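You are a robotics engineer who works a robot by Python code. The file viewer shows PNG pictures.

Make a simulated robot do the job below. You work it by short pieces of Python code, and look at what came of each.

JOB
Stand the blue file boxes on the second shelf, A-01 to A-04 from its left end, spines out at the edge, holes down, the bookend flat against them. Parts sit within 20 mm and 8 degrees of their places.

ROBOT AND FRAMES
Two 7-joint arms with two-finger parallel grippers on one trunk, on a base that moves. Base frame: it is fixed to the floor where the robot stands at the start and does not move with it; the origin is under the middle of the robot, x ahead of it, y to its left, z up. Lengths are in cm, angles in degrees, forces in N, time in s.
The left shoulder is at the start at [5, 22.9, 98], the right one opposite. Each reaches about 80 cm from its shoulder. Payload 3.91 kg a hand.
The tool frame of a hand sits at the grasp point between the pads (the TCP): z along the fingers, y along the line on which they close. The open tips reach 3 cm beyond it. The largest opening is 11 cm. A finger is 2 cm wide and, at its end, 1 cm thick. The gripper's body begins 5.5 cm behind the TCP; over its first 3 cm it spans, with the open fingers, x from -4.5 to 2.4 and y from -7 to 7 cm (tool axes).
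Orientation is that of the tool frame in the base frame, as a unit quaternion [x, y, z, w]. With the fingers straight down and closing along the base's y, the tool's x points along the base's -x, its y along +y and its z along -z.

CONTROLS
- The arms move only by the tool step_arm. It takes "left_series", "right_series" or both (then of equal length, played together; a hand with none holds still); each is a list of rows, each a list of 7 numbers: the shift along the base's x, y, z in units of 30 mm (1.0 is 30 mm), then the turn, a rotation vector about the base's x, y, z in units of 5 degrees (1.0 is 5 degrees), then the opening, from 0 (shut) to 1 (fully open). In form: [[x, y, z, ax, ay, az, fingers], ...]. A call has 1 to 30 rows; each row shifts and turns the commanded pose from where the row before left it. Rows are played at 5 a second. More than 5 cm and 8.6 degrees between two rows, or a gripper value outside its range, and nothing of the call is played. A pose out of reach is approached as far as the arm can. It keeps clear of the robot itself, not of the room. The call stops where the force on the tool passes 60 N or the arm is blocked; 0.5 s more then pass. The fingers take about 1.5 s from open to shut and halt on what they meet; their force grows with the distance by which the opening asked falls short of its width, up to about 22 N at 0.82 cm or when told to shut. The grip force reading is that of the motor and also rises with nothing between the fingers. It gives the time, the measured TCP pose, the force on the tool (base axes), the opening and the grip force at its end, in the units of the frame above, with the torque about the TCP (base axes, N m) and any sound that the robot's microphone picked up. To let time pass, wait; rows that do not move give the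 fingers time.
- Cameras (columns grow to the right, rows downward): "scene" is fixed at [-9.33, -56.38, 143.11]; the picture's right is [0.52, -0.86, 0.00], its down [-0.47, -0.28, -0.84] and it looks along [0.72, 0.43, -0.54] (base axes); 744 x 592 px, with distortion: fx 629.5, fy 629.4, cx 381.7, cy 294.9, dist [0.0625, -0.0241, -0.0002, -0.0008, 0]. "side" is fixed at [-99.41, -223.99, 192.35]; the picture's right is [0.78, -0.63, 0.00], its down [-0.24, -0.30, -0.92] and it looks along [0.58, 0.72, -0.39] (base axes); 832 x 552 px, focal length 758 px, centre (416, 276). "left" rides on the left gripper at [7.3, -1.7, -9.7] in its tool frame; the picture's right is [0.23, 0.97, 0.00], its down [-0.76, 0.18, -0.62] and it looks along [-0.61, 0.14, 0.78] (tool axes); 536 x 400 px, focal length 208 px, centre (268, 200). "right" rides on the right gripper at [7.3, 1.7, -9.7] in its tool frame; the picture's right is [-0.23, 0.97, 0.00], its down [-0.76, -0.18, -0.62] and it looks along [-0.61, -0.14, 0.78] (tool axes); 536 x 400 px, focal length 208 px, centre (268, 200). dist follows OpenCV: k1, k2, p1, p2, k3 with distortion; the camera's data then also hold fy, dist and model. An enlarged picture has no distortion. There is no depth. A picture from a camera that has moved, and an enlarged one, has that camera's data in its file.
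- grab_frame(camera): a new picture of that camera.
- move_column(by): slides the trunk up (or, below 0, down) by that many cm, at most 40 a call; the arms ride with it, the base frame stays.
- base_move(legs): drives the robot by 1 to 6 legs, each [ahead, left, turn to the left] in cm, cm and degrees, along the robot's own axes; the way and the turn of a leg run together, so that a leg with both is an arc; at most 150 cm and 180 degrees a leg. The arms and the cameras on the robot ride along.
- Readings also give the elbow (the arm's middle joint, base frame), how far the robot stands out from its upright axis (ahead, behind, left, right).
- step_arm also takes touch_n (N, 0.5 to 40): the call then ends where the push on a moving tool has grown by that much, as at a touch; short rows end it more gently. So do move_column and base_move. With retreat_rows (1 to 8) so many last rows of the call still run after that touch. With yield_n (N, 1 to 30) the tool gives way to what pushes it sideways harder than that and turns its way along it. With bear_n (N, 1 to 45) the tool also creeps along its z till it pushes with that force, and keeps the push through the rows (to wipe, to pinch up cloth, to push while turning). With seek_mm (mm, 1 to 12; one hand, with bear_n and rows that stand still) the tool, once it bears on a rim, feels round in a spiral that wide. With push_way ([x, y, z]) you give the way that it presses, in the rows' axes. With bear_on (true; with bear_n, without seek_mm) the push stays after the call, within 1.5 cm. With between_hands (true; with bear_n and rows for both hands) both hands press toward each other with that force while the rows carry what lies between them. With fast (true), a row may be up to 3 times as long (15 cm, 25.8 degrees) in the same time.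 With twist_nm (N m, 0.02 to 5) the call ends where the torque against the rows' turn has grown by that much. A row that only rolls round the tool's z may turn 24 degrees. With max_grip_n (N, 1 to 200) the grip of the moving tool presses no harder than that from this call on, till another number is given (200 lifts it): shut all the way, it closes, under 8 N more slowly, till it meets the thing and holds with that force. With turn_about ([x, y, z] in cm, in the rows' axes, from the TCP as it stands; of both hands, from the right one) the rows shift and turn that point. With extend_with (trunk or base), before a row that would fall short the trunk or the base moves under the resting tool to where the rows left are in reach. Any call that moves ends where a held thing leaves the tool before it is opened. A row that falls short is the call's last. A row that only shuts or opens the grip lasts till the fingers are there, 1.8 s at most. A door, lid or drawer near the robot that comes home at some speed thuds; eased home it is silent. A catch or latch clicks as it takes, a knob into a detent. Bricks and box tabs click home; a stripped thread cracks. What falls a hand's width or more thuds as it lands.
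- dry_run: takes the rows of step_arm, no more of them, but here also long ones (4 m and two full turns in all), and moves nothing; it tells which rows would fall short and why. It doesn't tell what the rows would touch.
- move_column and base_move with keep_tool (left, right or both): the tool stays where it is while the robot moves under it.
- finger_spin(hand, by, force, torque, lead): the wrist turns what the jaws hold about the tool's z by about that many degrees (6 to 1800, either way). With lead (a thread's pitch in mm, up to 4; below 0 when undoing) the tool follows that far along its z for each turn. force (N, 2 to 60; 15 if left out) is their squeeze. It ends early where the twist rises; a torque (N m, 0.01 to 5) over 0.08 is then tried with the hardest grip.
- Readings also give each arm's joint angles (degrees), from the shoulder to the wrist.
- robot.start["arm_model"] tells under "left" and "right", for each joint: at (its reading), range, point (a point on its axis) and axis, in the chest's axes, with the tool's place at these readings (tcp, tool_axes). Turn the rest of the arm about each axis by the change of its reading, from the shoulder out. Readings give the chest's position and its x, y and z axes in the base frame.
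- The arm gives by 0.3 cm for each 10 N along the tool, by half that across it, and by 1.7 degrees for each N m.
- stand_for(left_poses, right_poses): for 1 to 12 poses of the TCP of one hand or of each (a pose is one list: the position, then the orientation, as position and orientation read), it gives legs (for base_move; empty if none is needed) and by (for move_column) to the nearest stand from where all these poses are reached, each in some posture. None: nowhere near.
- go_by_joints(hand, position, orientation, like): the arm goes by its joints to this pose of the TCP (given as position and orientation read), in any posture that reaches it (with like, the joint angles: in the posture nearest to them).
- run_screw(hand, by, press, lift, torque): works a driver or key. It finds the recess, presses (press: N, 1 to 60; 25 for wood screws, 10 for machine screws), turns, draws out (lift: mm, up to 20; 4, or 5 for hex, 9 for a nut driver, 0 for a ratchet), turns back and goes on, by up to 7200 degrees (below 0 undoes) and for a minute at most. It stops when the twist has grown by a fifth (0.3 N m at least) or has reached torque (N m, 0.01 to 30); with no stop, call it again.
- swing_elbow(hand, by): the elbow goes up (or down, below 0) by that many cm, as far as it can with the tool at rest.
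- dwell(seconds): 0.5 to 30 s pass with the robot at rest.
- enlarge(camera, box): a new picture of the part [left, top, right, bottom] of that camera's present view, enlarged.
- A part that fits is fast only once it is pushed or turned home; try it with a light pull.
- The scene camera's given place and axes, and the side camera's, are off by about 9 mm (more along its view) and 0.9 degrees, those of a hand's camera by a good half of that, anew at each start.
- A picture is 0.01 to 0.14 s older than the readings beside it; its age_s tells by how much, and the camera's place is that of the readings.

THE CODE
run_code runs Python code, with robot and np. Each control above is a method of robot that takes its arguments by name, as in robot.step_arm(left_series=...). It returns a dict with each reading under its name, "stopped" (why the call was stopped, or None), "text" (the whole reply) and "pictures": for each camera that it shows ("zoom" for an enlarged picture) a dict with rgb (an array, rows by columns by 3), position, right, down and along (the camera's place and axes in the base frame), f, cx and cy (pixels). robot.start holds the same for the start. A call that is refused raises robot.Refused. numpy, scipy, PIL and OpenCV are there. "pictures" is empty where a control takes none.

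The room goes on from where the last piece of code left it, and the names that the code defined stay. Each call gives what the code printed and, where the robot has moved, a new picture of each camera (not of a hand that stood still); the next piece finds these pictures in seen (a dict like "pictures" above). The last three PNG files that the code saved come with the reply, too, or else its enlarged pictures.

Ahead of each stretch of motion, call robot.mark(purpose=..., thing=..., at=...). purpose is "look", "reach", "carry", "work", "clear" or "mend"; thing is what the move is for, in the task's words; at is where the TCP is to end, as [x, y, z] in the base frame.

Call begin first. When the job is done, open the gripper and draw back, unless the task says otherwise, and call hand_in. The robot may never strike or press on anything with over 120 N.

Request:
begin()

```text
The code runs in /workdir/runs/start0.
t: 0.0
left_position: [47.84, 23.3, 75.75]
left_orientation: [0.0, 1.0, -0.001, 0.001]
left_ft_force: [-0.5, 0.1, 0.6]
left_ft_torque: [-0.01, -0.02, 0.01]
left_grip_width: 11.0
left_grip_force: 0.0
left_joint angles: [51.1, 36.4, -40.1, 98.3, 60.3, -115.2, 41.4]
left_elbow: [25.97, 40.31, 82.56]
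right_position: [24.41, -40.76, 67.66]
right_orientation: [0.0, 1.0, -0.001, 0.0]
right_ft_force: [0.2, 0.5, -0.5]
right_ft_torque: [0.03, 0.03, 0.0]
right_grip_width: 11.02
right_grip_force: 0.0
right_joint angles: [25.5, 104.9, -60.8, 131.4, -103.4, 55.5, -145.1]
right_elbow: [3.37, -53.5, 104.29]
trunk travel left (down, up): [-20.0, 30.3]
robot x, y, heading: [-0.18, 0.13, 0.0]
stands out: [52.6, 29.5, 47.7, 59.8]
chest position: [-0.04, 0.05, 98.06]
chest axes: [[1.0, 0.0, 0.0], [0.0, 1.0, 0.0], [0.0, 0.0, 1.0]]
at 0 s; pictures: scene, right, left, side
```

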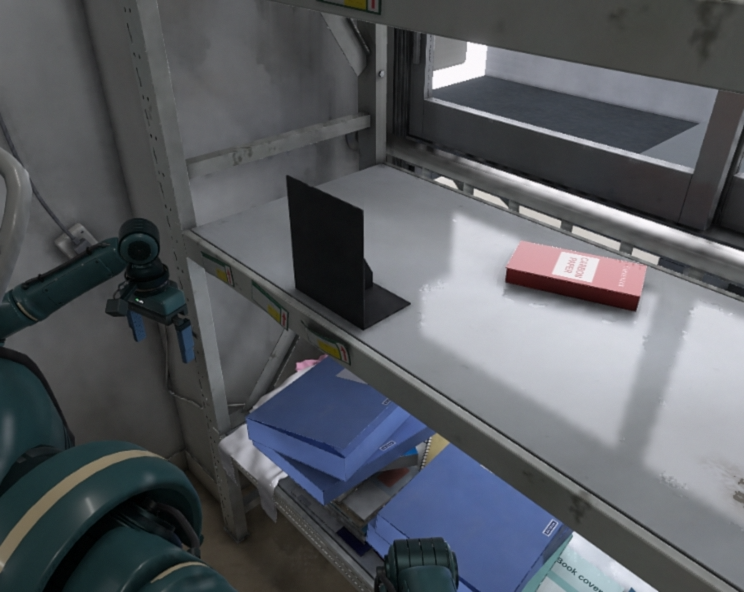

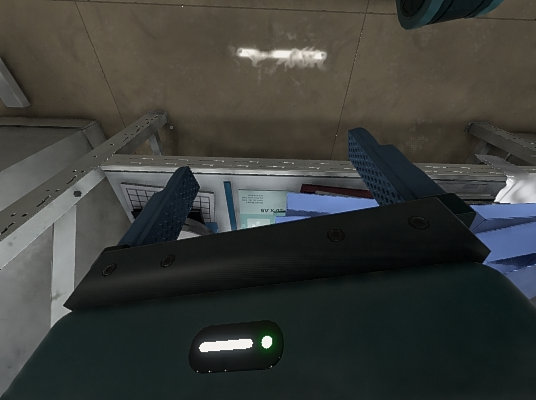

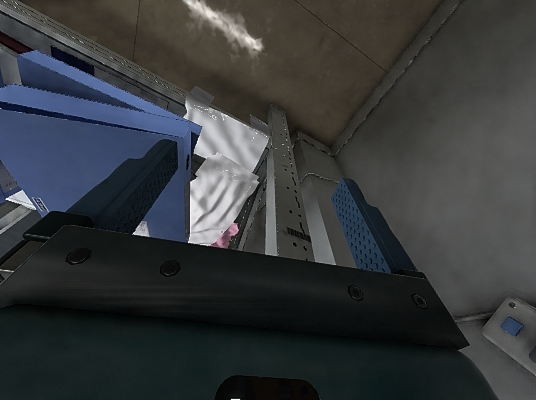

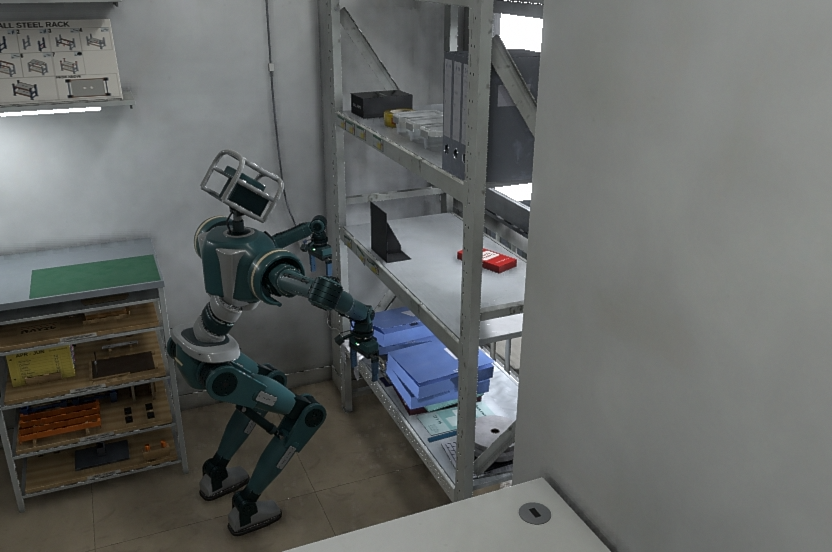

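```python
import os, json
from PIL import Image
print(robot.start.keys())
print(robot.start['text'] if 'text' in robot.start else '')
print(json.dumps(robot.start['arm_model'], default=lambda o: np.array(o).tolist()))
for k,v in robot.start['pictures'].items():
    print(k, {a:(b if a!='rgb' else b.shape) for a,b in v.items()})
z1=robot.enlarge(camera='scene', box=[220,330,460,520])
z2=robot.enlarge(camera='scene', box=[350,420,620,592])
z3=robot.enlarge(camera='side', box=[340,280,540,480])
print(z1['text'])
```

```text
dict_keys(['stopped', 'text', 't', 'left_position', 'left_orientation', 'left_ft_force', 'left_ft_torque', 'left_grip_width', 'left_grip_force', 'left_joint angles', 'left_elbow', 'right_position', 'right_orientation', 'right_ft_force', 'right_ft_torque', 'right_grip_width', 'right_grip_force', 'right_joint angles', 'right_elbow', 'trunk travel left (down, up)', 'robot x, y, heading', 'stands out', 'chest position', 'chest axes', 'pictures', 'arm_model'])
t: 0.0
left_position: [47.84, 23.3, 75.75]
left_orientation: [0.0, 1.0, -0.001, 0.001]
left_ft_force: [-0.5, 0.1, 0.6]
left_ft_torque: [-0.01, -0.02, 0.01]
left_grip_width: 11.0
left_grip_force: 0.0
left_joint angles: [51.1, 36.4, -40.1, 98.3, 60.3, -115.2, 41.4]
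left_elbow: [25.97, 40.31, 82.56]
right_position: [24.41, -40.76, 67.66]
right_orientation: [0.0, 1.0, -0.001, 0.0]
right_ft_force: [0.2, 0.5, -0.5]
right_ft_torque: [0.03, 0.03, 0.0]
right_grip_width: 11.02
right_grip_force: 0.0
right_joint angles: [25.5, 104.9, -60.8, 131.4, -103.4, 55.5, -145.1]
right_elbow: [3.37, -53.5, 104.29]
trunk travel left (down, up): [-20.0, 30.3]
robot x, y, heading: [-0.18, 0.13, 0.0]
stands out: [52.6, 29.5, 47.7, 59.8]
chest position: [-0.04, 0.05, 98.06]
chest axes: [[1.0, 0.0, 0.0], [0.0, 1.0, 0.0], [0.0, 0.0, 1.0]]
{"left": {"at": [51.1, 36.4, -40.06, 98.34, 60.29, -115.17, 41.41], "range": [[-66.0, 170.0], [-23.0, 147.0], [-147.0, 147.0], [2.0, 144.0], [-164.0, 164.0], [-115.0, 115.0], [-172.0, 172.0]], "point": [[5.0, 16.46, 0.0], [5.0, 22.9, 0.0], [10.83, 28.42, -4.7], [25.97, 40.26, -14.96], [33.96, 35.54, -11.77], [47.8, 23.32, -3.1], [47.8, 23.32, -8.6]], "axis": [[0.0, -1.0, 0.0], [0.628, 0.0, 0.7782], [-0.6264, -0.5934, 0.5055], [-0.0508, -0.616, -0.7861], [-0.6788, 0.5987, -0.4253], [-0.6614, -0.75, 0.0], [0.0, 0.0, 1.0]], "slides": [false, false, false, false, false, false, false], "tcp": [47.8, 23.32, -22.1], "tool_axes": [[-1.0, 0.0, 0.0], [0.0, 1.0, 0.0], [0.0, 0.0, -1.0]]}, "right": {"at": [25.53, 104.92, -60.79, 131.45, -103.36, 55.48, -145.12], "range": [[-66.0, 170.0], [-23.0, 147.0], [-147.0, 147.0], [2.0, 144.0], [-164.0, 164.0], [-115.0, 115.0], [-172.0, 172.0]], "point": [[5.0, -16.46, 0.0], [5.0, -22.9, 0.0], [3.97, -31.89, 2.16], [3.17, -53.3, 6.1], [10.55, -50.53, 0.28], [24.34, -40.92, -11.28], [24.34, -40.92, -16.78]], "axis": [[0.0, -1.0, 0.0], [-0.9024, 0.0, -0.431], [-0.111, -0.9663, 0.2323], [0.5845, 0.1256, 0.8016], [0.6759, 0.4712, -0.5667], [-0.5718, 0.8204, 0.0], [0.0, 0.0, -1.0]], "slides": [false, false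, false, false, false, false, false], "tcp": [24.34, -40.91, -30.28], "tool_axes": [[-1.0, 0.0, 0.0], [0.0, 1.0, 0.0], [0.0, 0.0, -1.0]]}}
scene {'position': array([ -9.33, -56.38, 143.11]), 'right': array([ 0.5163, -0.8564,  0.    ]), 'down': array([-0.4664, -0.2812, -0.8387]), 'along': array([ 0.7182,  0.4331, -0.5446]), 'f': 629.5, 'cx': 381.7, 'cy': 294.9, 'fy': 629.4, 'dist': array([ 0.0625, -0.0241, -0.0002, -0.0008,  0.    ]), 'model': 'radial', 'age_s': 0.024, 'rgb': (592, 744, 3)}
right {'position': array([ 17.13, -39.16,  77.29]), 'right': array([ 2.282e-01,  9.737e-01, -3.000e-04]), 'down': array([ 0.7615, -0.1782,  0.6231]), 'along': array([ 0.6066, -0.1424, -0.7822]), 'f': 207.5, 'cx': 268.0, 'cy': 200.0, 'age_s': 0.031, 'rgb': (400, 536, 3)}
left {'position': array([40.55, 21.56, 85.61]), 'right': array([-2.273e-01,  9.738e-01, -1.000e-04]), 'down': array([0.7617, 0.1779, 0.623 ]), 'along': array([ 0.6067,  0.1415, -0.7822]), 'f': 207.5, 'cx': 268.0, 'cy': 200.0, 'age_s': 0.029, 'rgb': (400, 536, 3)}
side {'position': array([ -99.41, -223.99,  192.35]), 'right': array([ 0.7802, -0.6256,  0.    ]), 'down': array([-0.2415, -0.3012, -0.9225]), 'along': array([ 0.5771,  0.7197, -0.3861]), 'f': 758.3, 'cx': 416.0, 'cy': 276.0, 'age_s': 0.049, 'rgb': (552, 832, 3)}
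3.11 times; it has an f, cx and cy of its own
at 0 s; pictures: 002_zoom.png, 003_zoom.png, 004_zoom.png
```

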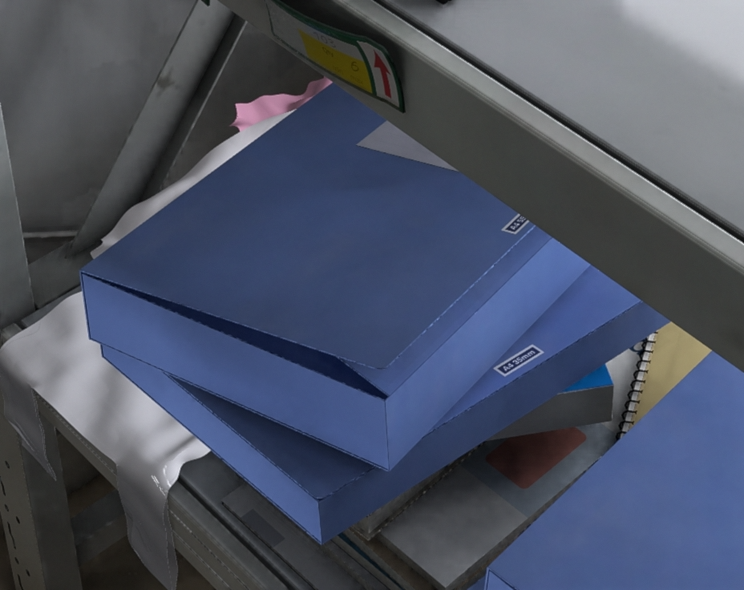

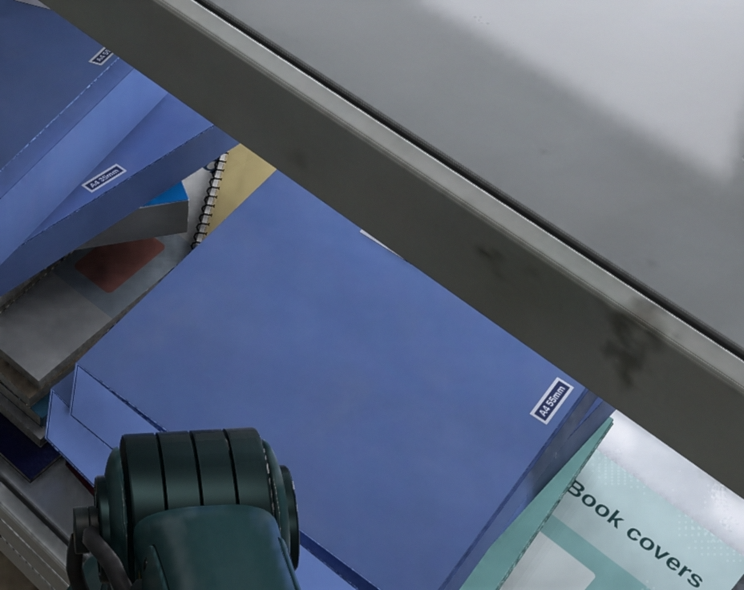

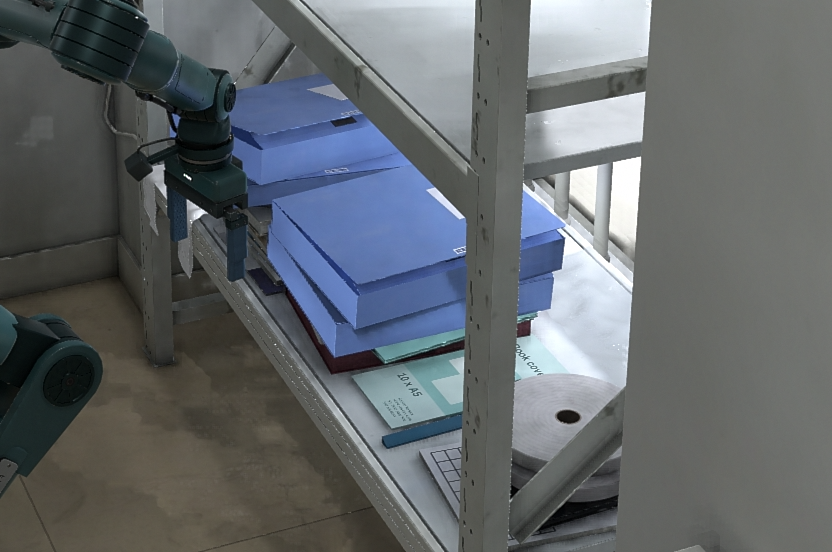

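```python
z4=robot.enlarge(camera='scene', box=[160,130,460,370])
z5=robot.enlarge(camera='side', box=[320,170,540,320])
z6=robot.enlarge(camera='left', box=[0,20,280,260])
```

```text
at 0 s; pictures: 005_zoom.png, 006_zoom.png, 007_zoom.png
```

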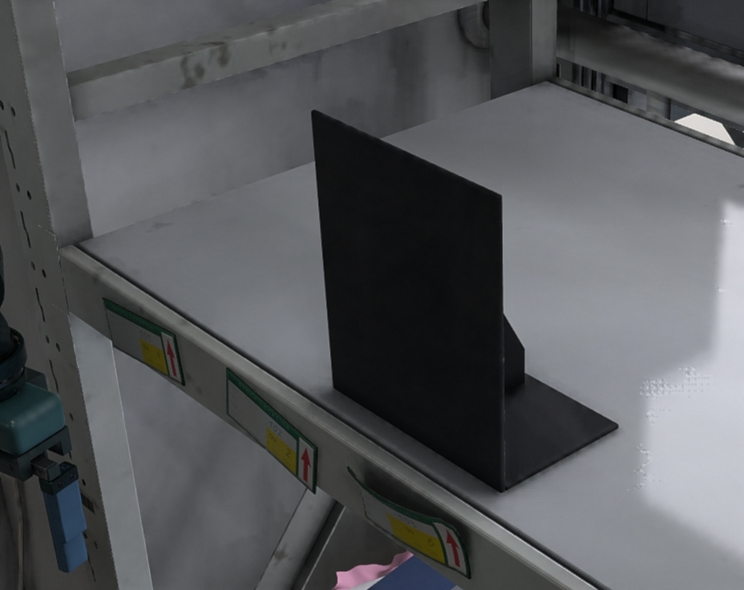

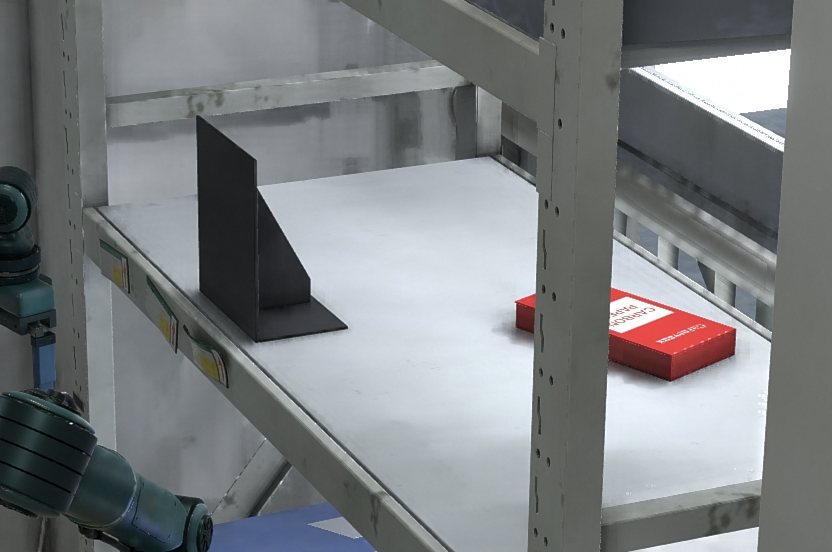

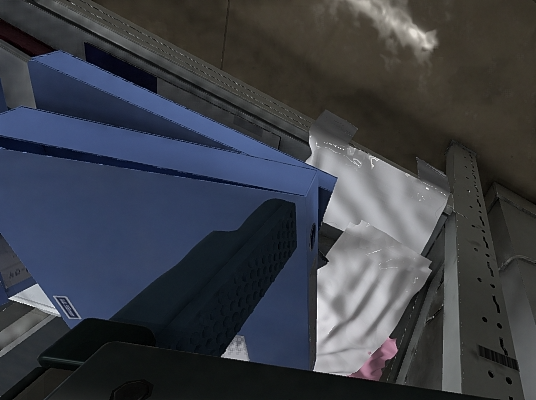

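```python
z7=robot.enlarge(camera='right', box=[200,130,536,300])
z8=robot.enlarge(camera='side', box=[320,0,560,200])
z9=robot.enlarge(camera='side', box=[370,300,510,420])
```

```text
at 0 s; pictures: 008_zoom.png, 009_zoom.png, 010_zoom.png
```

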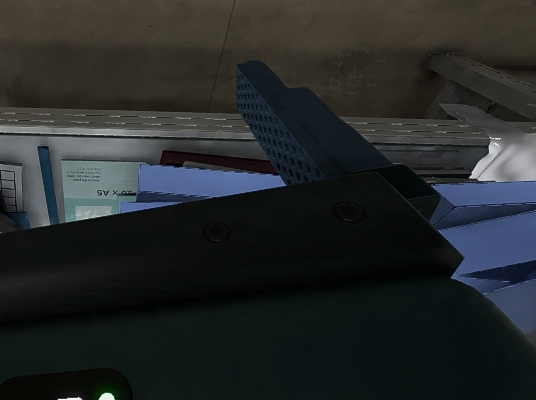

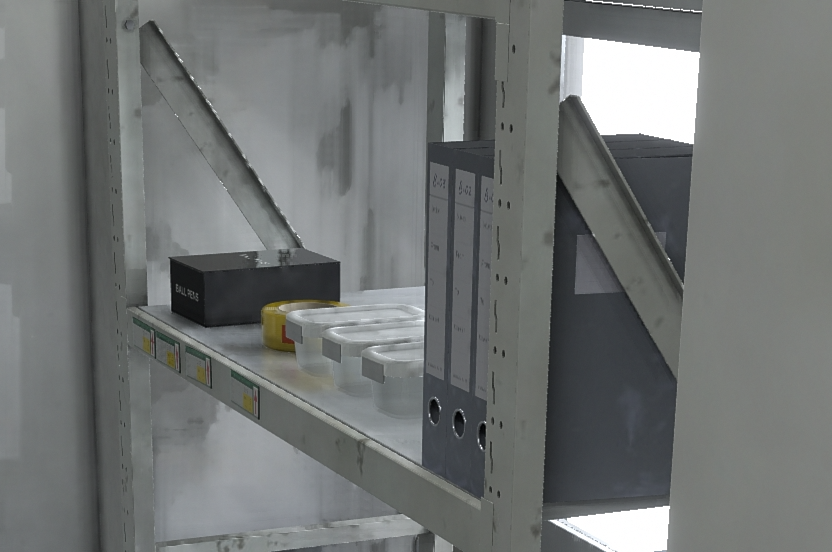

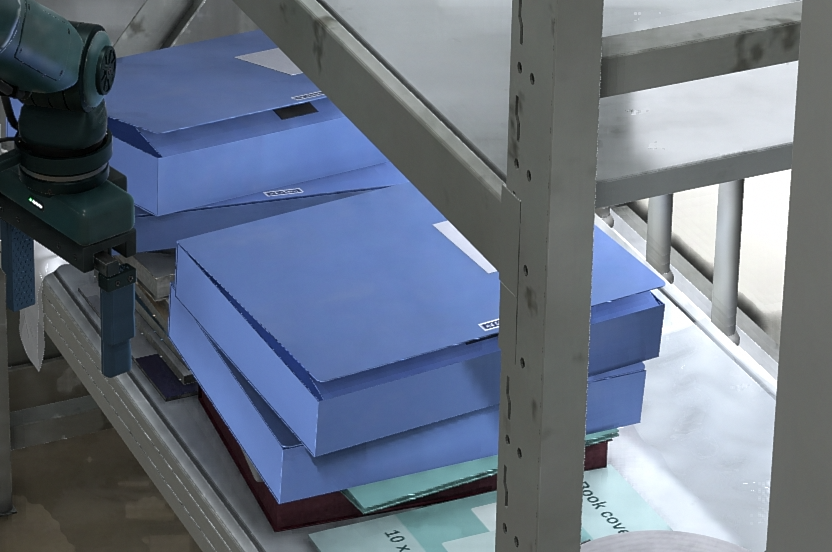

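```python
import cv2
from scipy.spatial.transform import Rotation as Rot
from scipy.optimize import least_squares
np.set_printoptions(precision=2, suppress=True, linewidth=160)
P0=robot.start['pictures']
def Z(z): return z['pictures']['zoom']
def camR(p): return np.array([p['right'],p['down'],p['along']]).T
def norm_pt(p,u,v):
    if 'dist' in p and p['dist'] is not None:
        K=np.array([[p['f'],0,p['cx']],[0,p.get('fy',p['f']),p['cy']],[0,0,1]])
        x=cv2.undistortPoints(np.array([[[u,v]]],float),K,np.array(p['dist'],float))[0,0]
    else:
        x=np.array([(u-p['cx'])/p['f'],(v-p['cy'])/p.get('fy',p['f'])])
    return x
def ray(p,u,v):
    x=norm_pt(p,u,v); d=camR(p)@np.array([x[0],x[1],1.]); return np.array(p['position'],float), d/np.linalg.norm(d)
def proj(p,X):
    X=np.atleast_2d(np.array(X,float)); c=(X-p['position'])@camR(p)
    x=c[:,0]/c[:,2]; y=c[:,1]/c[:,2]
    if 'dist' in p and p['dist'] is not None:
        k1,k2,p1,p2,k3=p['dist']; r2=x*x+y*y; s=1+k1*r2+k2*r2**2+k3*r2**3
        x,y=x*s+2*p1*x*y+p2*(r2+2*x*x), y*s+p1*(r2+2*y*y)+2*p2*x*y
    return np.c_[x*p['f']+p['cx'], y*p.get('fy',p['f'])+p['cy']]
def tri(obs):
    A=np.zeros((3,3));b=np.zeros(3);rs=[]
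    for p,u,v in obs:
        o,d=ray(p,u,v);M=np.eye(3)-np.outer(d,d);A+=M;b+=M@o;rs.append((o,M))
    X=np.linalg.solve(A,b); return X,[round(float(np.linalg.norm(M@(X-o))),2) for o,M in rs]
def onplane(p,u,v,axis,val):
    o,d=ray(p,u,v); return o+d*(val-o[axis])/d[axis]
for i,z in enumerate([z1,z2,z3,z4,z5,z6,z7,z8,z9]):
    print(i+1,{a:(b if a!='rgb' else b.shape) for a,b in Z(z).items() if a in('f','cx','cy','rgb','dist')})
for n,a,b in [('be tl',(312,110),(197,115)),('be tr',(501,196),(257,160)),('be br',(504,490),(257,341)),('be base',(618,427),(347,327)),('be bl',(334,388),(200,290)),('sh fl',(76,244),(96,208)),('sh bl',(546,82),(491,156))]:
    print(n,tri([(Z(z4),*a),(Z(z5),*b)]))
print(tri([(Z(z1),387,398),(Z(z9),158,157)]),tri([(Z(z1),388,470),(Z(z9),158,215)]))
print(tri([(Z(z2),77,365),(Z(z9),177,241)]))
for h in('left','right'):
    c=np.array(robot.start[h+'_position'])
    for s in(-1,1):
        T=c+[0,s*6,-3]
        print(h,s,proj(P0['scene'],T),proj(P0['side'],T),proj(Z(z9),T),proj(Z(z4),T),proj(P0[h],T))
```

```text
1 {'f': 1958.2, 'cx': 500.4, 'cy': -107.0, 'rgb': (590, 744, 3)}
2 {'f': 1749.4, 'cx': 87.8, 'cy': -239.4, 'rgb': (590, 744, 3)}
3 {'f': 2092.9, 'cx': 349.8, 'cy': -11.0, 'rgb': (552, 832, 3)}
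4 {'f': 1553.6, 'cx': 546.7, 'cy': 404.9, 'rgb': (590, 744, 3)}
5 {'f': 2790.6, 'cx': 364.5, 'cy': 390.1, 'rgb': (552, 832, 3)}
6 {'f': 345.9, 'cx': 446.7, 'cy': 300.0, 'rgb': (400, 536, 3)}
7 {'f': 331.1, 'cx': 108.5, 'cy': 176.1, 'rgb': (400, 536, 3)}
8 {'f': 2092.9, 'cx': 349.8, 'cy': 761.8, 'rgb': (552, 832, 3)}
9 {'f': 3488.2, 'cx': 305.6, 'cy': -110.4, 'rgb': (552, 832, 3)}
be tl (array([ 58.85,   1.07, 107.55]), [0.44, 0.44])
be tr (array([ 54.24, -15.35, 107.8 ]), [0.47, 0.47])
be br (array([ 53.16, -16.08,  89.39]), [0.52, 0.52])
be base (array([ 62.79, -18.39,  89.18]), [0.53, 0.53])
be bl (array([57.48, -0.21, 89.06]), [0.61, 0.61])
sh fl (array([65.09, 30.93, 88.07]), [0.67, 0.67])
sh bl (array([114.13,  18.06,  87.58]), [0.52, 0.52])
(array([ 55.54, -10.03,  57.05]), [0.53, 0.53]) (array([ 55.01, -10.39,  51.77]), [0.67, 0.67])
(array([ 49.5 , -20.65,  55.51]), [0.6, 0.6])
left -1 [[190.44 361.08]] [[326.27 281.21]] [[-107.14  -86.44]] [[ 77.88 567.23]] [[181.23 151.91]]
left 1 [[142.42 339.89]] [[310.59 272.32]] [[-179.31 -127.32]] [[-38.27 514.98]] [[346.35 185.59]]
right -1 [[464.62 723.62]] [[372.42 381.39]] [[105.13 374.39]] [[ 747.26 1439.31]] [[190.61 186.89]]
right 1 [[372.34 664.05]] [[351.73 367.18]] [[  9.95 309.02]] [[ 524.4  1300.18]] [[358.32 152.79]]
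at 0 s; pictures: none, as the robot has not moved
```

```python
za=robot.enlarge(camera='scene', box=[235,390,385,510])
zb=robot.enlarge(camera='scene', box=[310,345,460,465])
zc=robot.enlarge(camera='scene', box=[335,473,485,592])
```

```text
at 0 s; pictures: 011_zoom.png, 012_zoom.png, 013_zoom.png
```

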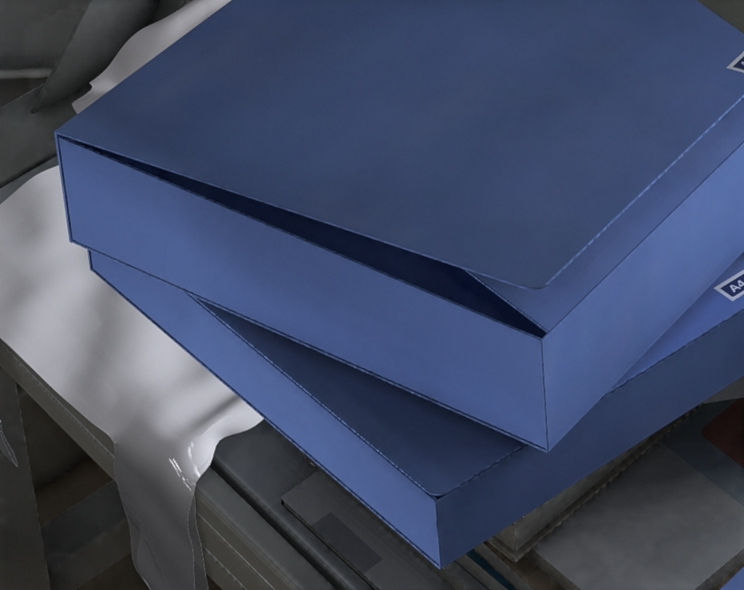

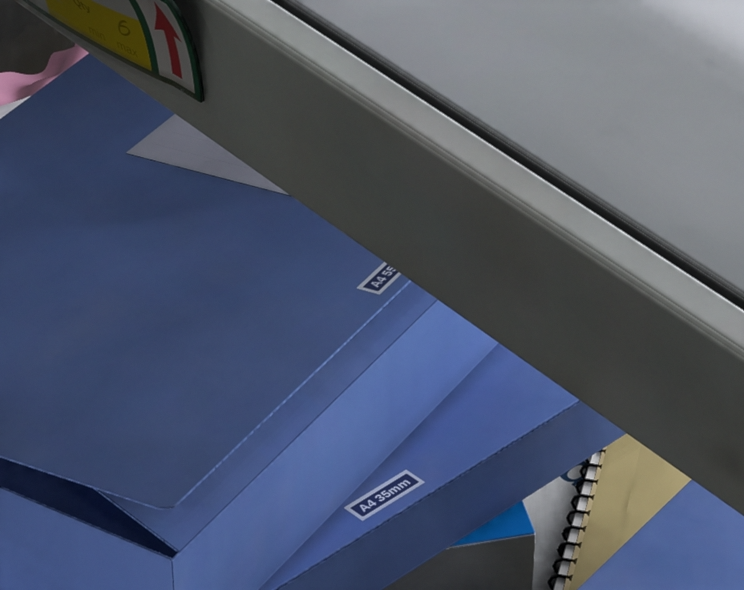

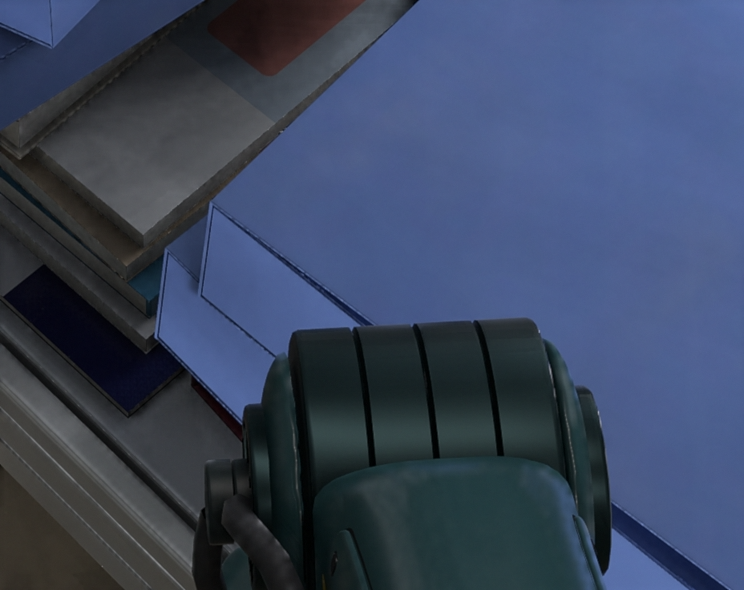

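```python
zd=robot.enlarge(camera='scene', box=[460,473,610,592])
ze=robot.enlarge(camera='scene', box=[90,260,240,380])
zf=robot.enlarge(camera='side', box=[325,295,465,388])
```

```text
at 0 s; pictures: 014_zoom.png, 015_zoom.png, 016_zoom.png
```

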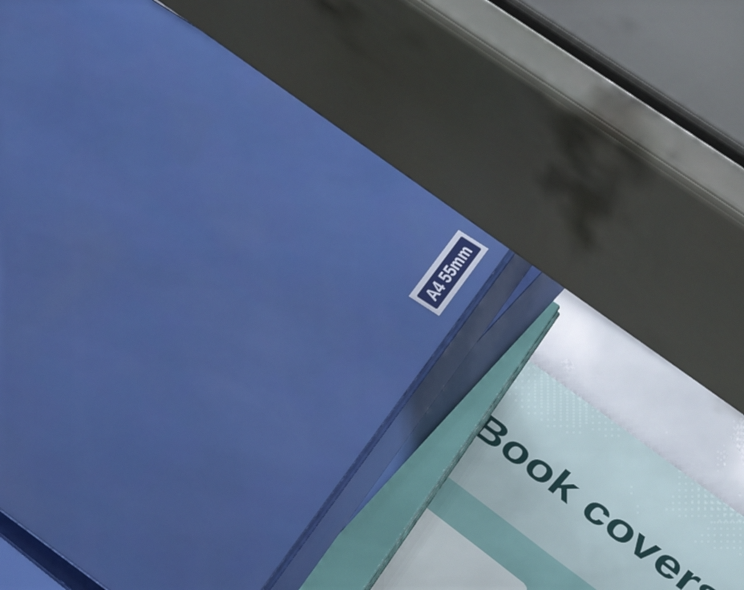

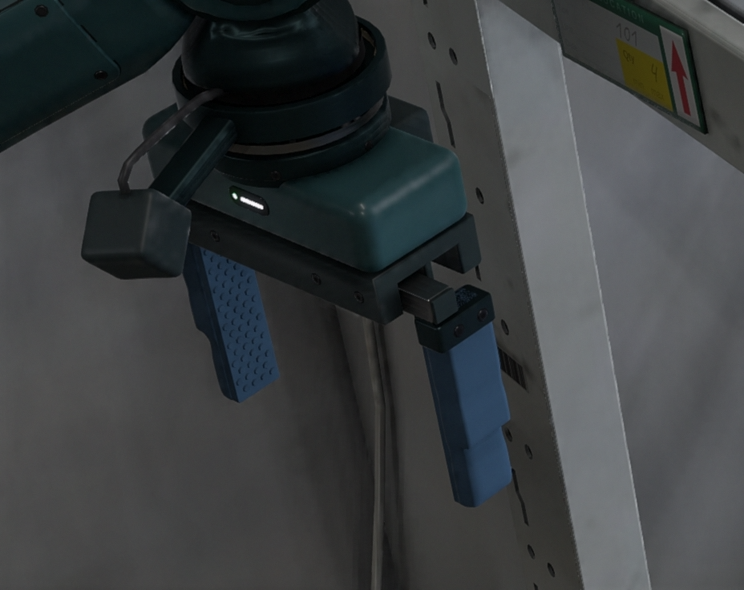

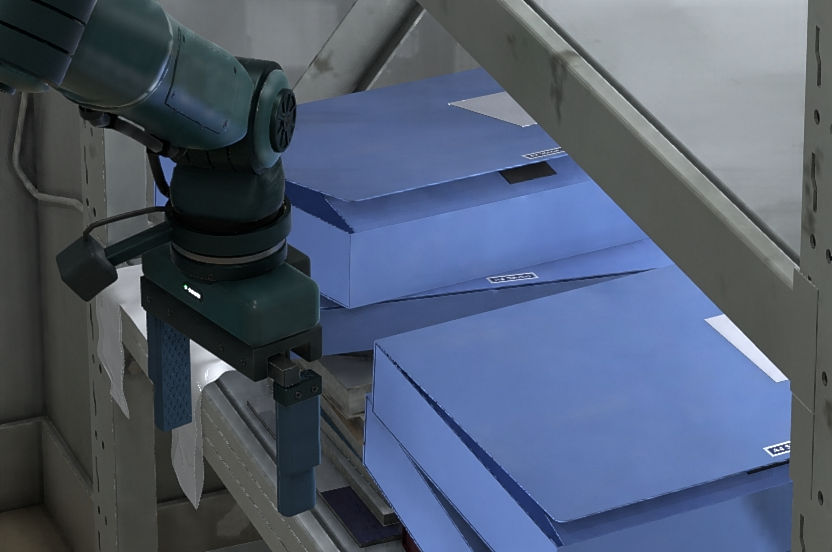

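```python
def Rz(a): return Rot.from_euler('z',a,degrees=True).as_matrix()
def adj(p,d):
    q=dict(p); R=Rot.from_rotvec(np.radians(d[3:6])).as_matrix()
    q['position']=np.array(p['position'])+d[:3]
    for k in('right','down','along'): q[k]=R@np.array(p[k])
    return q
V={'za':(za,'scene'),'zb':(zb,'scene'),'zc':(zc,'scene'),'zd':(zd,'scene'),'ze':(ze,'scene'),'zf':(zf,'side'),'z1':(z1,'scene'),'z2':(z2,'scene'),'z3':(z3,'side'),'z4':(z4,'scene'),'z5':(z5,'side'),'z6':(z6,'left'),'z7':(z7,'right'),'z8':(z8,'side'),'z9':(z9,'side')}
V={k:(Z(a),b) for k,(a,b) in V.items()}
V['sc']=(P0['scene'],'scene');V['si']=(P0['side'],'side');V['l0']=(P0['left'],'left');V['r0']=(P0['right'],'right')
init=dict(scene=np.zeros(6),side=np.zeros(6),left=np.zeros(6),right=np.zeros(6),
 dims=np.array([32,24,5.5,3.5]),LT=np.array([55,13,51.5,0.]),LB=np.array([57,13,48,-20.]),RT=np.array([49.5,-20.6,50,-10.]),RB=np.array([48,-20,44.5,-20.]),
 S=np.array([65,31,88.5,-15.,50]),BE=np.array([53.2,-16,-15.,17,18.5,10]))
def boxpt(q,n,a,b,c):
    L,W,t5,t3=q['dims'];t=t3 if n=='LB' else t5
    return q[n][:3]+Rz(q[n][3])@np.array([a*L,-b*W,c*t])
def shp(q,u,v,w=0): return q['S'][:3]+Rz(q['S'][3])@np.array([u,v,w])
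def bep(q,a,b,c):
    e=q['BE'];return np.array([e[0],e[1],q['S'][2]])+Rz(e[2])@np.array([a*e[5],b*e[3],c*e[4]])
B=lambda n,a,b,c:(lambda q:boxpt(q,n,a,b,c))
E=lambda a,b,c:(lambda q:bep(q,a,b,c))
F=lambda X:(lambda q:np.array(X,float))
pts=[('za',56,133,B('LT',0,0,1)),('za',71,241,B('LT',0,0,0)),('za',543,338,B('LT',0,1,1)),('za',548,451,B('LT',0,1,0)),
('zf',350,233,B('LT',0,1,1)),('zf',350,308,B('LT',0,1,0)),('z6',318,170,B('LT',0,0,0)),('z6',20,107,B('LT',0,1,0)),
('za',91,268,B('LB',0,0,0)),('za',437,498,B('LB',0,1,1)),('za',441,569,B('LB',0,1,0)),('z6',56,50,B('LB',0,1,0)),('z6',33,58,B('LB',0,1,1)),('z6',337,177,B('LB',0,0,0)),
('zc',211,203,B('RT',0,0,1)),('zc',199,295,B('RT',0,0,0)),('zf',375,341,B('RT',0,0,1)),('zf',373,411,B('RT',0,0,0)),
('z9',318,400,B('RT',0,1,1)),('z9',316,457,B('RT',0,1,0)),('z9',663,303,B('RT',1,1,1)),('z9',659,357,B('RT',1,1,0)),
('zc',165,250,B('RB',0,0,1)),('zc',156,338,B('RB',0,0,0)),('zf',366,397,B('RB',0,0,1)),('zf',365,465,B('RB',0,0,0)),
('z9',283,448,B('RB',0,1,1)),('z9',281,502,B('RB',0,1,0)),('z9',645,370,B('RB',1,1,1)),('z9',641,422,B('RB',1,1,0)),('z7',141,164,B('RB',0,1,0)),
('z4',312,110,E(0,1,1)),('z5',197,115,E(0,1,1)),('z4',501,196,E(0,0,1)),('z5',257,160,E(0,0,1)),('z4',504,490,E(0,0,0)),('z5',257,341,E(0,0,0)),('z4',618,428,E(1,0,0)),('z5',347,328,E(1,0,0)),('z4',334,388,E(0,1,0)),('z5',200,290,E(0,1,0)),
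('z4',76,244,lambda q:shp(q,0,0)),('z5',96,208,lambda q:shp(q,0,0)),('z4',546,82,lambda q:shp(q,q['S'][4],0)),('z5',491,156,lambda q:shp(q,q['S'][4],0)),
('ze',240,402,F([46.84,28.8,72.75])),('ze',277,378,F([48.84,28.8,72.75])),('ze',470,507,F([46.84,16.8,72.75])),('ze',511,481,F([48.84,16.8,72.75])),
('zf',166,431,F([23.41,-35.26,64.66])),('zf',191,422,F([25.41,-35.26,64.66])),('zf',287,517,F([23.41,-47.26,64.66])),('zf',315,508,F([25.41,-47.26,64.66]))]
lines=[('zb',436,300,B('LT',0,1,1),B('LT',1,1,1)),('zb',497,345,B('LT',0,1,0),B('LT',1,1,0)),('zb',90,53,B('LT',0,0,1),B('LT',1,0,1)),
('zb',578,402,B('LB',0,1,1),B('LB',1,1,1)),('zb',624,435,B('LB',0,1,0),B('LB',1,1,0)),('z2',275,169,B('RT',0,0,1),B('RT',1,0,1)),
('z4',598,589,lambda q:shp(q,0,0),lambda q:shp(q,0,-50)),('zd',744,166,lambda q:shp(q,0,0),lambda q:shp(q,0,-50)),('z5',447,551,lambda q:shp(q,0,0),lambda q:shp(q,0,-50))]
keys=list(init);sz=[len(init[k]) for k in keys]
def unpack(x):
    o={};i=0
    for k,s in zip(keys,sz): o[k]=x[i:i+s];i+=s
    return o
def res(x,verbose=False):
    q=unpack(x);r=[]
    C={k:adj(p,q[c]) for k,(p,c) in V.items()}
    for v,u,w,f in pts:
        e=proj(C[v],f(q))[0]-[u,w]; r+=list(e/1.5)
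        if verbose and np.abs(e).max()>2.5: print(v,u,w,e)
    for v,u,w,f,g in lines:
        a,b=proj(C[v],[f(q),g(q)]);d=(b-a)/np.linalg.norm(b-a);e=np.cross(d,np.array([u,w])-a);r.append(e/1.5)
        if verbose and abs(e)>2.5: print('line',v,u,w,e)
    for c,s in(('scene',1),('side',1),('left',.55),('right',.55)): r+=list(q[c][:3]/(.55*s))+list(q[c][3:]/(.55*s))
    r+=[(q['dims'][2]-5.5)/.3,(q['dims'][3]-3.5)/.3,(q['LT'][2]-q['LB'][2]-q['dims'][3])/.2,(q['RT'][2]-q['RB'][2]-q['dims'][2])/.2]
    return np.array(r)
sol=least_squares(res,np.concatenate([init[k] for k in keys]),loss='soft_l1')
Q=unpack(sol.x);res(sol.x,True)
for k in keys: print(k,Q[k])
```

```text
za 56 133 [  0.1  -27.88]
za 71 241 [ -1.53 -44.01]
za 543 338 [ 2.93 20.06]
zf 350 233 [-0.58 10.45]
zf 350 308 [-0.87  3.  ]
z6 318 170 [-1.74  6.16]
za 91 268 [  5.95 -41.55]
za 437 498 [-0.26 13.05]
za 441 569 [ 0.23 10.69]
z6 56 50 [12.83  0.43]
z6 33 58 [-3.64 -4.19]
z6 337 177 [-0.05  8.29]
zc 211 203 [-12.15  -1.  ]
zf 375 341 [ 0.97 17.03]
zf 373 411 [ 2.49 15.63]
z9 318 400 [-0.57 -7.12]
z9 316 457 [ 0.02 -8.08]
zc 165 250 [-3.04 -0.41]
zc 156 338 [6.95 1.19]
zf 366 397 [ 2.93 13.02]
zf 365 465 [ 3.51 12.28]
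z9 283 448 [-2.7  -7.33]
z9 281 502 [-1.83 -6.31]
z4 312 110 [-0.28  2.59]
z5 200 290 [-0.08 -2.86]
z5 96 208 [-0.11 -9.05]
z4 546 82 [0.94 6.71]
ze 277 378 [ 3.16 -0.35]
ze 511 481 [ 0.18 -3.18]
zf 166 431 [-3.73 -0.34]
line zb 497 345 14.971078727518233
line zb 90 53 42.52411687039708
line zb 624 435 2.535861735245419
line z2 275 169 -2.5637290228213203
line z5 447 551 -8.7601035209845
scene [-2.04 -1.19 -0.98  0.29 -0.98 -0.3 ]
side [-0.57  3.15  0.04 -0.91 -0.77  0.27]
left [ 0.42  0.03  0.05  0.98 -0.39 -1.21]
right [ 0.79 -0.27  0.35 -0.14 -0.59 -0.08]
dims [31.3  23.98  4.95  3.72]
LT [54.88 12.29 52.34 -2.56]
LB [ 57.15  13.33  48.26 -18.06]
RT [ 49.39 -20.55  49.31 -10.39]
RB [ 50.51 -18.33  44.17 -16.29]
S [ 60.55  25.89  90.76 -16.13  48.14]
BE [ 50.09 -18.38 -14.63  15.75  18.45   9.54]
at 0 s; pictures: none, as the robot has not moved
```

```python
def RB_(e): return Rot.from_euler('ZYX',e,degrees=True).as_matrix()
def boxpt(q,n,a,b,c):
    L,W,t5,t3=q['dims'];t=t3 if n=='LB' else t5
    return q[n][:3]+RB_(q[n][3:6])@np.array([a*L,-b*W,c*t])
for n in('LT','LB','RT','RB'): init[n]=np.r_[init[n][:4],0,0]
sz=[len(init[k]) for k in keys]
def res(x,verbose=False):
    q=unpack(x);r=[]
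    C={k:adj(p,q[c]) for k,(p,c) in V.items()}
    for v,u,w,f in pts:
        e=proj(C[v],f(q))[0]-[u,w]; r+=list(e/1.5)
        if verbose and np.abs(e).max()>2.5: print(v,u,w,e)
    for v,u,w,f,g in lines:
        a,b=proj(C[v],[f(q),g(q)]);d=(b-a)/np.linalg.norm(b-a);ee=np.array([u,w])-a;e=d[0]*ee[1]-d[1]*ee[0];r.append(e/1.5)
        if verbose and abs(e)>2.5: print('line',v,u,w,e)
    for c,s in(('scene',1),('side',1),('left',.55),('right',.55)): r+=list(q[c][:3]/(.55*s))+list(q[c][3:]/(.55*s))
    r+=[(q['dims'][2]-5.5)/.3,(q['dims'][3]-3.5)/.3]
    for t,b in(('LT','LB'),('RT','RB')):
        nb=RB_(q[b][3:6])[:,2];nt=RB_(q[t][3:6])[:,2]
        r+=list((nb-nt)[:2]/0.02); r.append((boxpt(q,t,.3,.5,0)-boxpt(q,b,0,0,1))@nb/.3)
    return np.array(r)
sol=least_squares(res,np.concatenate([init[k] for k in keys]),loss='soft_l1')
Q=unpack(sol.x);res(sol.x,True)
for k in keys: print(k,Q[k])
```

```text
z6 33 58 [-5.39  0.47]
ze 240 402 [-3.24  1.75]
ze 470 507 [0.39 2.74]
scene [-0.82 -0.15  0.33 -0.31 -0.23 -0.28]
side [ 0.17  0.34 -0.16 -0.2  -0.18  0.34]
left [-0.22  0.11 -0.06  0.13  0.13 -0.03]
right [ 0.34 -0.25  0.23 -0.13 -0.32 -0.08]
dims [31.69 23.73  5.29  3.29]
LT [54.14 11.89 50.57 -1.93  5.3  -5.38]
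LB [ 55.95  12.88  46.84 -16.8    3.99  -6.59]
RT [ 48.48 -20.99  50.95  -9.4    0.14   5.74]
RB [ 49.61 -18.51  45.5  -14.96   0.55   5.19]
S [ 61.11  26.41  90.24 -15.44  48.64]
BE [ 51.31 -17.43 -14.36  15.79  18.8    9.62]
at 0 s; pictures: none, as the robot has not moved
```

```python
C={k:adj(p,Q[c]) for k,(p,c) in V.items()}
SO=Q['S'][:3].copy(); SO[2]=0; SY=Q['S'][3]; RS=Rz(SY)
def toS(X): return (np.array(X,float)-SO)@RS
def frS(X): return np.array(X,float)@RS.T+SO
def onS(p,u,v,axis,val):
    o,d=ray(p,u,v);o=toS(o);d=d@RS;return o+d*(val-o[axis])/d[axis]
for n in('LT','LB','RT','RB'):
    print(n,[toS(boxpt(Q,n,a,b,0)) for a,b in((0,0),(0,1),(1,1),(1,0))])
print('BE',[toS(bep(Q,a,b,0)) for a,b in((0,0),(0,1),(1,1),(1,0))])
print('robot',toS([0,0,0]))
zg=robot.enlarge(camera='scene', box=[140,130,290,280])
zh=robot.enlarge(camera='scene', box=[300,90,450,210])
zi=robot.enlarge(camera='side', box=[310,330,560,520])
```

```text
LT [array([ -2.85, -15.85,  50.57]), array([  2.86, -38.77,  52.78]), array([ 33.55, -31.4 ,  49.85]), array([27.83, -8.48, 47.64])]
LB [array([ -1.38, -14.41,  46.84]), array([ -1.75, -37.98,  49.55]), array([ 29.86, -38.73,  47.35]), array([ 30.23, -15.16,  44.63])]
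RT [array([  0.45, -49.04,  50.95]), array([  2.93, -72.52,  48.57]), array([ 34.44, -69.18,  48.5 ]), array([ 31.96, -45.71,  50.87])]
RB [array([  0.88, -46.36,  45.5 ]), array([  1.05, -69.99,  43.35]), array([ 32.74, -69.72,  43.05]), array([ 32.56, -46.09,  45.19])]
BE [array([  2.22, -44.87,  90.24]), array([  1.92, -29.08,  90.24]), array([ 11.54, -28.9 ,  90.24]), array([ 11.83, -44.69,  90.24])]
robot [-51.87 -41.72   0.  ]
at 0 s; pictures: 017_zoom.png, 018_zoom.png, 019_zoom.png
```

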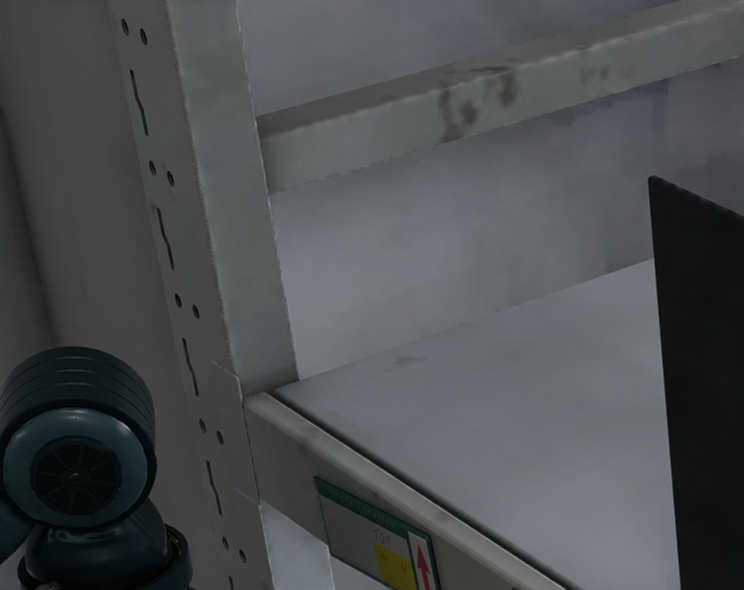

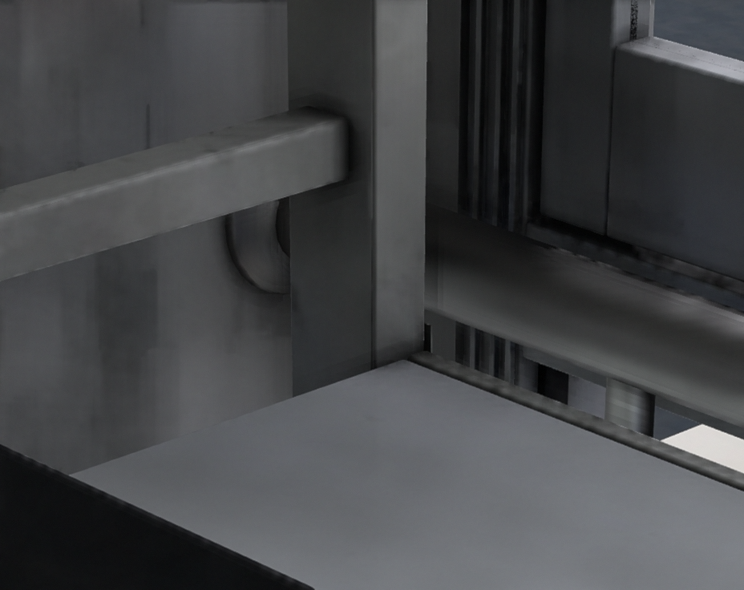

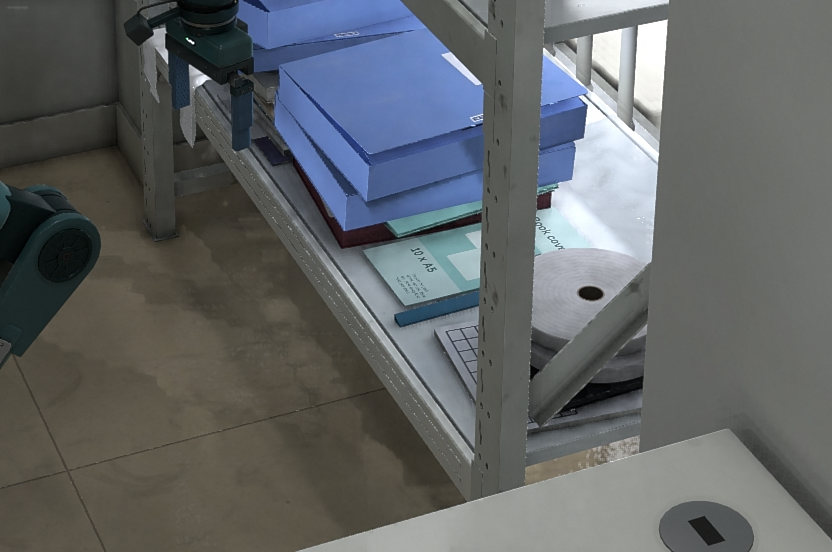

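```python
G=adj(Z(zg),Q['scene']);H_=adj(Z(zh),Q['scene']);I=adj(Z(zi),Q['side'])
z2s=Q['S'][2]
for n,p,uv in[('post back',G,(299,379)),('beam front',G,(243,401)),('beam in',G,(266,392)),('panel',G,(272,391)),('panel left edge',G,(650,260)),('beam front2',G,(541,589)),('beam in2',G,(568,589)),('panel2',G,(578,589)),('back corner',H_,(408,360)),('backpost',H_,(371,370)),('backpost2',H_,(293,397)),('edge',H_,(72,473))]:
    print(n,onS(p,*uv,2,z2s))
print('bar rear', onS(H_,347,120,0,45.5),onS(H_,347,180,0,45.5),onS(H_,310,107,0,45.5))
print('bar front', [onS(G,*uv,1,1.5) for uv in[(262,140),(268,194),(743,57),(743,15)]])
print('beam2 bottom', onS(G,260,500,0,-1.2), onS(C['zb'],744,521,0,-1.2), onS(C['z3'],467,219,0,-1.2),onS(C['z3'],469,170,0,-1.2))
print('beam3', onS(C['sc'],440,35,0,-1.2),onS(C['sc'],743,92,0,-1.2),onS(C['sc'],270,0,0,-1.2),onS(C['z8'],481,550,0,-1.2),onS(C['z8'],481,501,0,-1.2),onS(C['z8'],130,309,0,-1.2))
print('shelf1', onS(I,472,452,0,0),onS(I,205,85,0,0),onS(I,469,497,0,-1.2))
print('post', [onS(G,*uv,0,-1.2) for uv in[(174,0),(232,360),(107,0),(190,589)]])
print('right post',onS(I,484,300,0,-1.2),onS(I,496,300,0,-1.2))
print('red box',[onS(C['sc'],*uv,2,z2s) for uv in[(506,282),(636,310)]])
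print('floor post',onS(I,152,241,2,0))
print('knee',onS(C['si'],326,412,1,toS([25,-12,0])[1]), onplane(C['si'],326,412,1,-15))
```

```text
post back [ 1.59  0.26 90.24]
beam front [-1.44  0.02 90.24]
beam in [-0.21  0.12 90.24]
panel [ 0.04  0.02 90.24]
panel left edge [21.74 -0.   90.24]
beam front2 [ -0.91 -23.18  90.24]
beam in2 [ -0.11 -23.93  90.24]
panel2 [  0.19 -24.21  90.24]
back corner [48.63 -0.15 90.24]
backpost [46.53  0.1  90.24]
backpost2 [41.72  0.11 90.24]
edge [29.12  0.16 90.24]
bar rear [ 45.5    0.55 101.87] [45.5   0.57 99.2 ] [ 45.5    2.95 101.9 ]
bar front [array([  2.36,   1.5 , 101.49]), array([ 2.21,  1.5 , 98.94]), array([29.61,  1.5 , 98.77]), array([ 29.77,   1.5 , 100.96])]
beam2 bottom [-1.2   0.69 84.62] [ -1.2  -66.16  84.82] [  -1.2  -111.39   85.4 ] [  -1.2  -111.51   91.22]
beam3 [ -1.2  -59.12 132.08] [ -1.2  -84.97 132.14] [ -1.2  -33.34 132.06] [  -1.2  -111.56  133.51] [  -1.2  -111.25  138.26] [ -1.2   -0.38 137.15]
shelf1 [   0.   -108.71   38.39] [  0.   -20.62  38.62] [  -1.2 -110.7   34.2]
post [array([ -1.2 ,   0.09, 109.05]), array([-1.2 ,  0.92, 91.93]), array([ -1.2 ,   6.8 , 107.42]), array([-1.2 , 10.96, 75.03])]
right post [  -1.2  -112.82   60.96] [  -1.2  -115.51   62.66]
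red box [array([ 27.59, -50.78,  90.24]), array([ 35.23, -68.85,  90.24])]
floor post [-2.17  1.13  0.  ]
knee [-23.63 -46.63  34.41] [ 24.29 -15.    36.46]
at 0 s; pictures: none, as the robot has not moved
```

```python
AM=robot.start['arm_model']
def fk(h,q,full=False):
    m=AM[h];R=np.eye(3);t=np.zeros(3);P=[]
    for i in range(7):
        p=np.array(m['point'][i]);P.append(R@p+t)
        Ri=Rot.from_rotvec(np.array(m['axis'][i])/np.linalg.norm(m['axis'][i])*np.radians(q[i]-m['at'][i])).as_matrix()
        t=t+R@(p-Ri@p);R=R@Ri
    X=R@np.array(m['tcp'])+t;Rt=R@np.array(m['tool_axes']).T
    return (X,Rt,np.array(P)) if full else (X,Rt)
for h in('left','right'):
    print(h,fk(h,np.zeros(7),True))
print('small rack leg',toS(onplane(C['si'],186,471,2,0)),toS(onplane(C['si'],22,510,2,0)))
print('wall base',toS(onplane(C['si'],325,379,2,0)),toS(onplane(C['si'],190,407,2,0)))
print('desk',toS(onplane(C['si'],543,478,2,75)),toS(onplane(C['si'],285,551,2,75)))
print('feet',toS(onplane(C['si'],281,518,2,0)),toS(onplane(C['si'],230,532,2,0)),toS(onplane(C['si'],200,497,2,0)))
print('B boxes',onS(C['z8'],423,466,2,137.2),onS(C['z8'],484,499,2,137.2), onS(C['z8'],484,505,2,137.2))
za1=robot.enlarge(camera='side', box=[130,130,430,550])
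za2=robot.enlarge(camera='scene', box=[310,220,430,340])
za3=robot.enlarge(camera='side', box=[350,185,440,275])
```

```text
left (array([  4.98,  22.89, -80.  ]), array([[-1.,  0., -0.],
       [ 0.,  1.,  0.],
       [ 0.,  0., -1.]]), array([[  5.  ,  16.46,   0.  ],
       [  5.  ,  22.9 ,   0.  ],
       [  5.  ,  22.9 ,  -9.3 ],
       [  6.99,  22.9 , -31.  ],
       [  4.99,  22.9 , -40.6 ],
       [  4.98,  22.89, -61.  ],
       [  4.98,  22.89, -66.5 ]]))
right (array([  4.99, -22.88, -79.99]), array([[-1., -0., -0.],
       [-0.,  1.,  0.],
       [ 0.,  0., -1.]]), array([[  5.  , -16.46,   0.  ],
       [  5.  , -22.9 ,   0.  ],
       [  5.  , -22.9 ,  -9.3 ],
       [  7.  , -22.9 , -31.  ],
       [  5.  , -22.9 , -40.59],
       [  4.99, -22.89, -60.99],
       [  4.99, -22.89, -66.49]]))
small rack leg [-74.46 -14.9    0.  ] [-134.4   -15.42    0.  ]
wall base [-1.52 33.7   0.  ] [-66.48  33.21   0.  ]
desk [   0.35 -156.11   75.  ] [ -63.85 -156.14   75.  ]
feet [-45.64 -57.22   0.  ] [-64.45 -57.44   0.  ] [-71.61 -33.5    0.  ]
B boxes [  0.83 -93.78 137.2 ] [   1.09 -107.34  137.2 ] [   0.14 -109.25  137.2 ]
at 0 s; pictures: 020_zoom.png, 021_zoom.png, 022_zoom.png
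```

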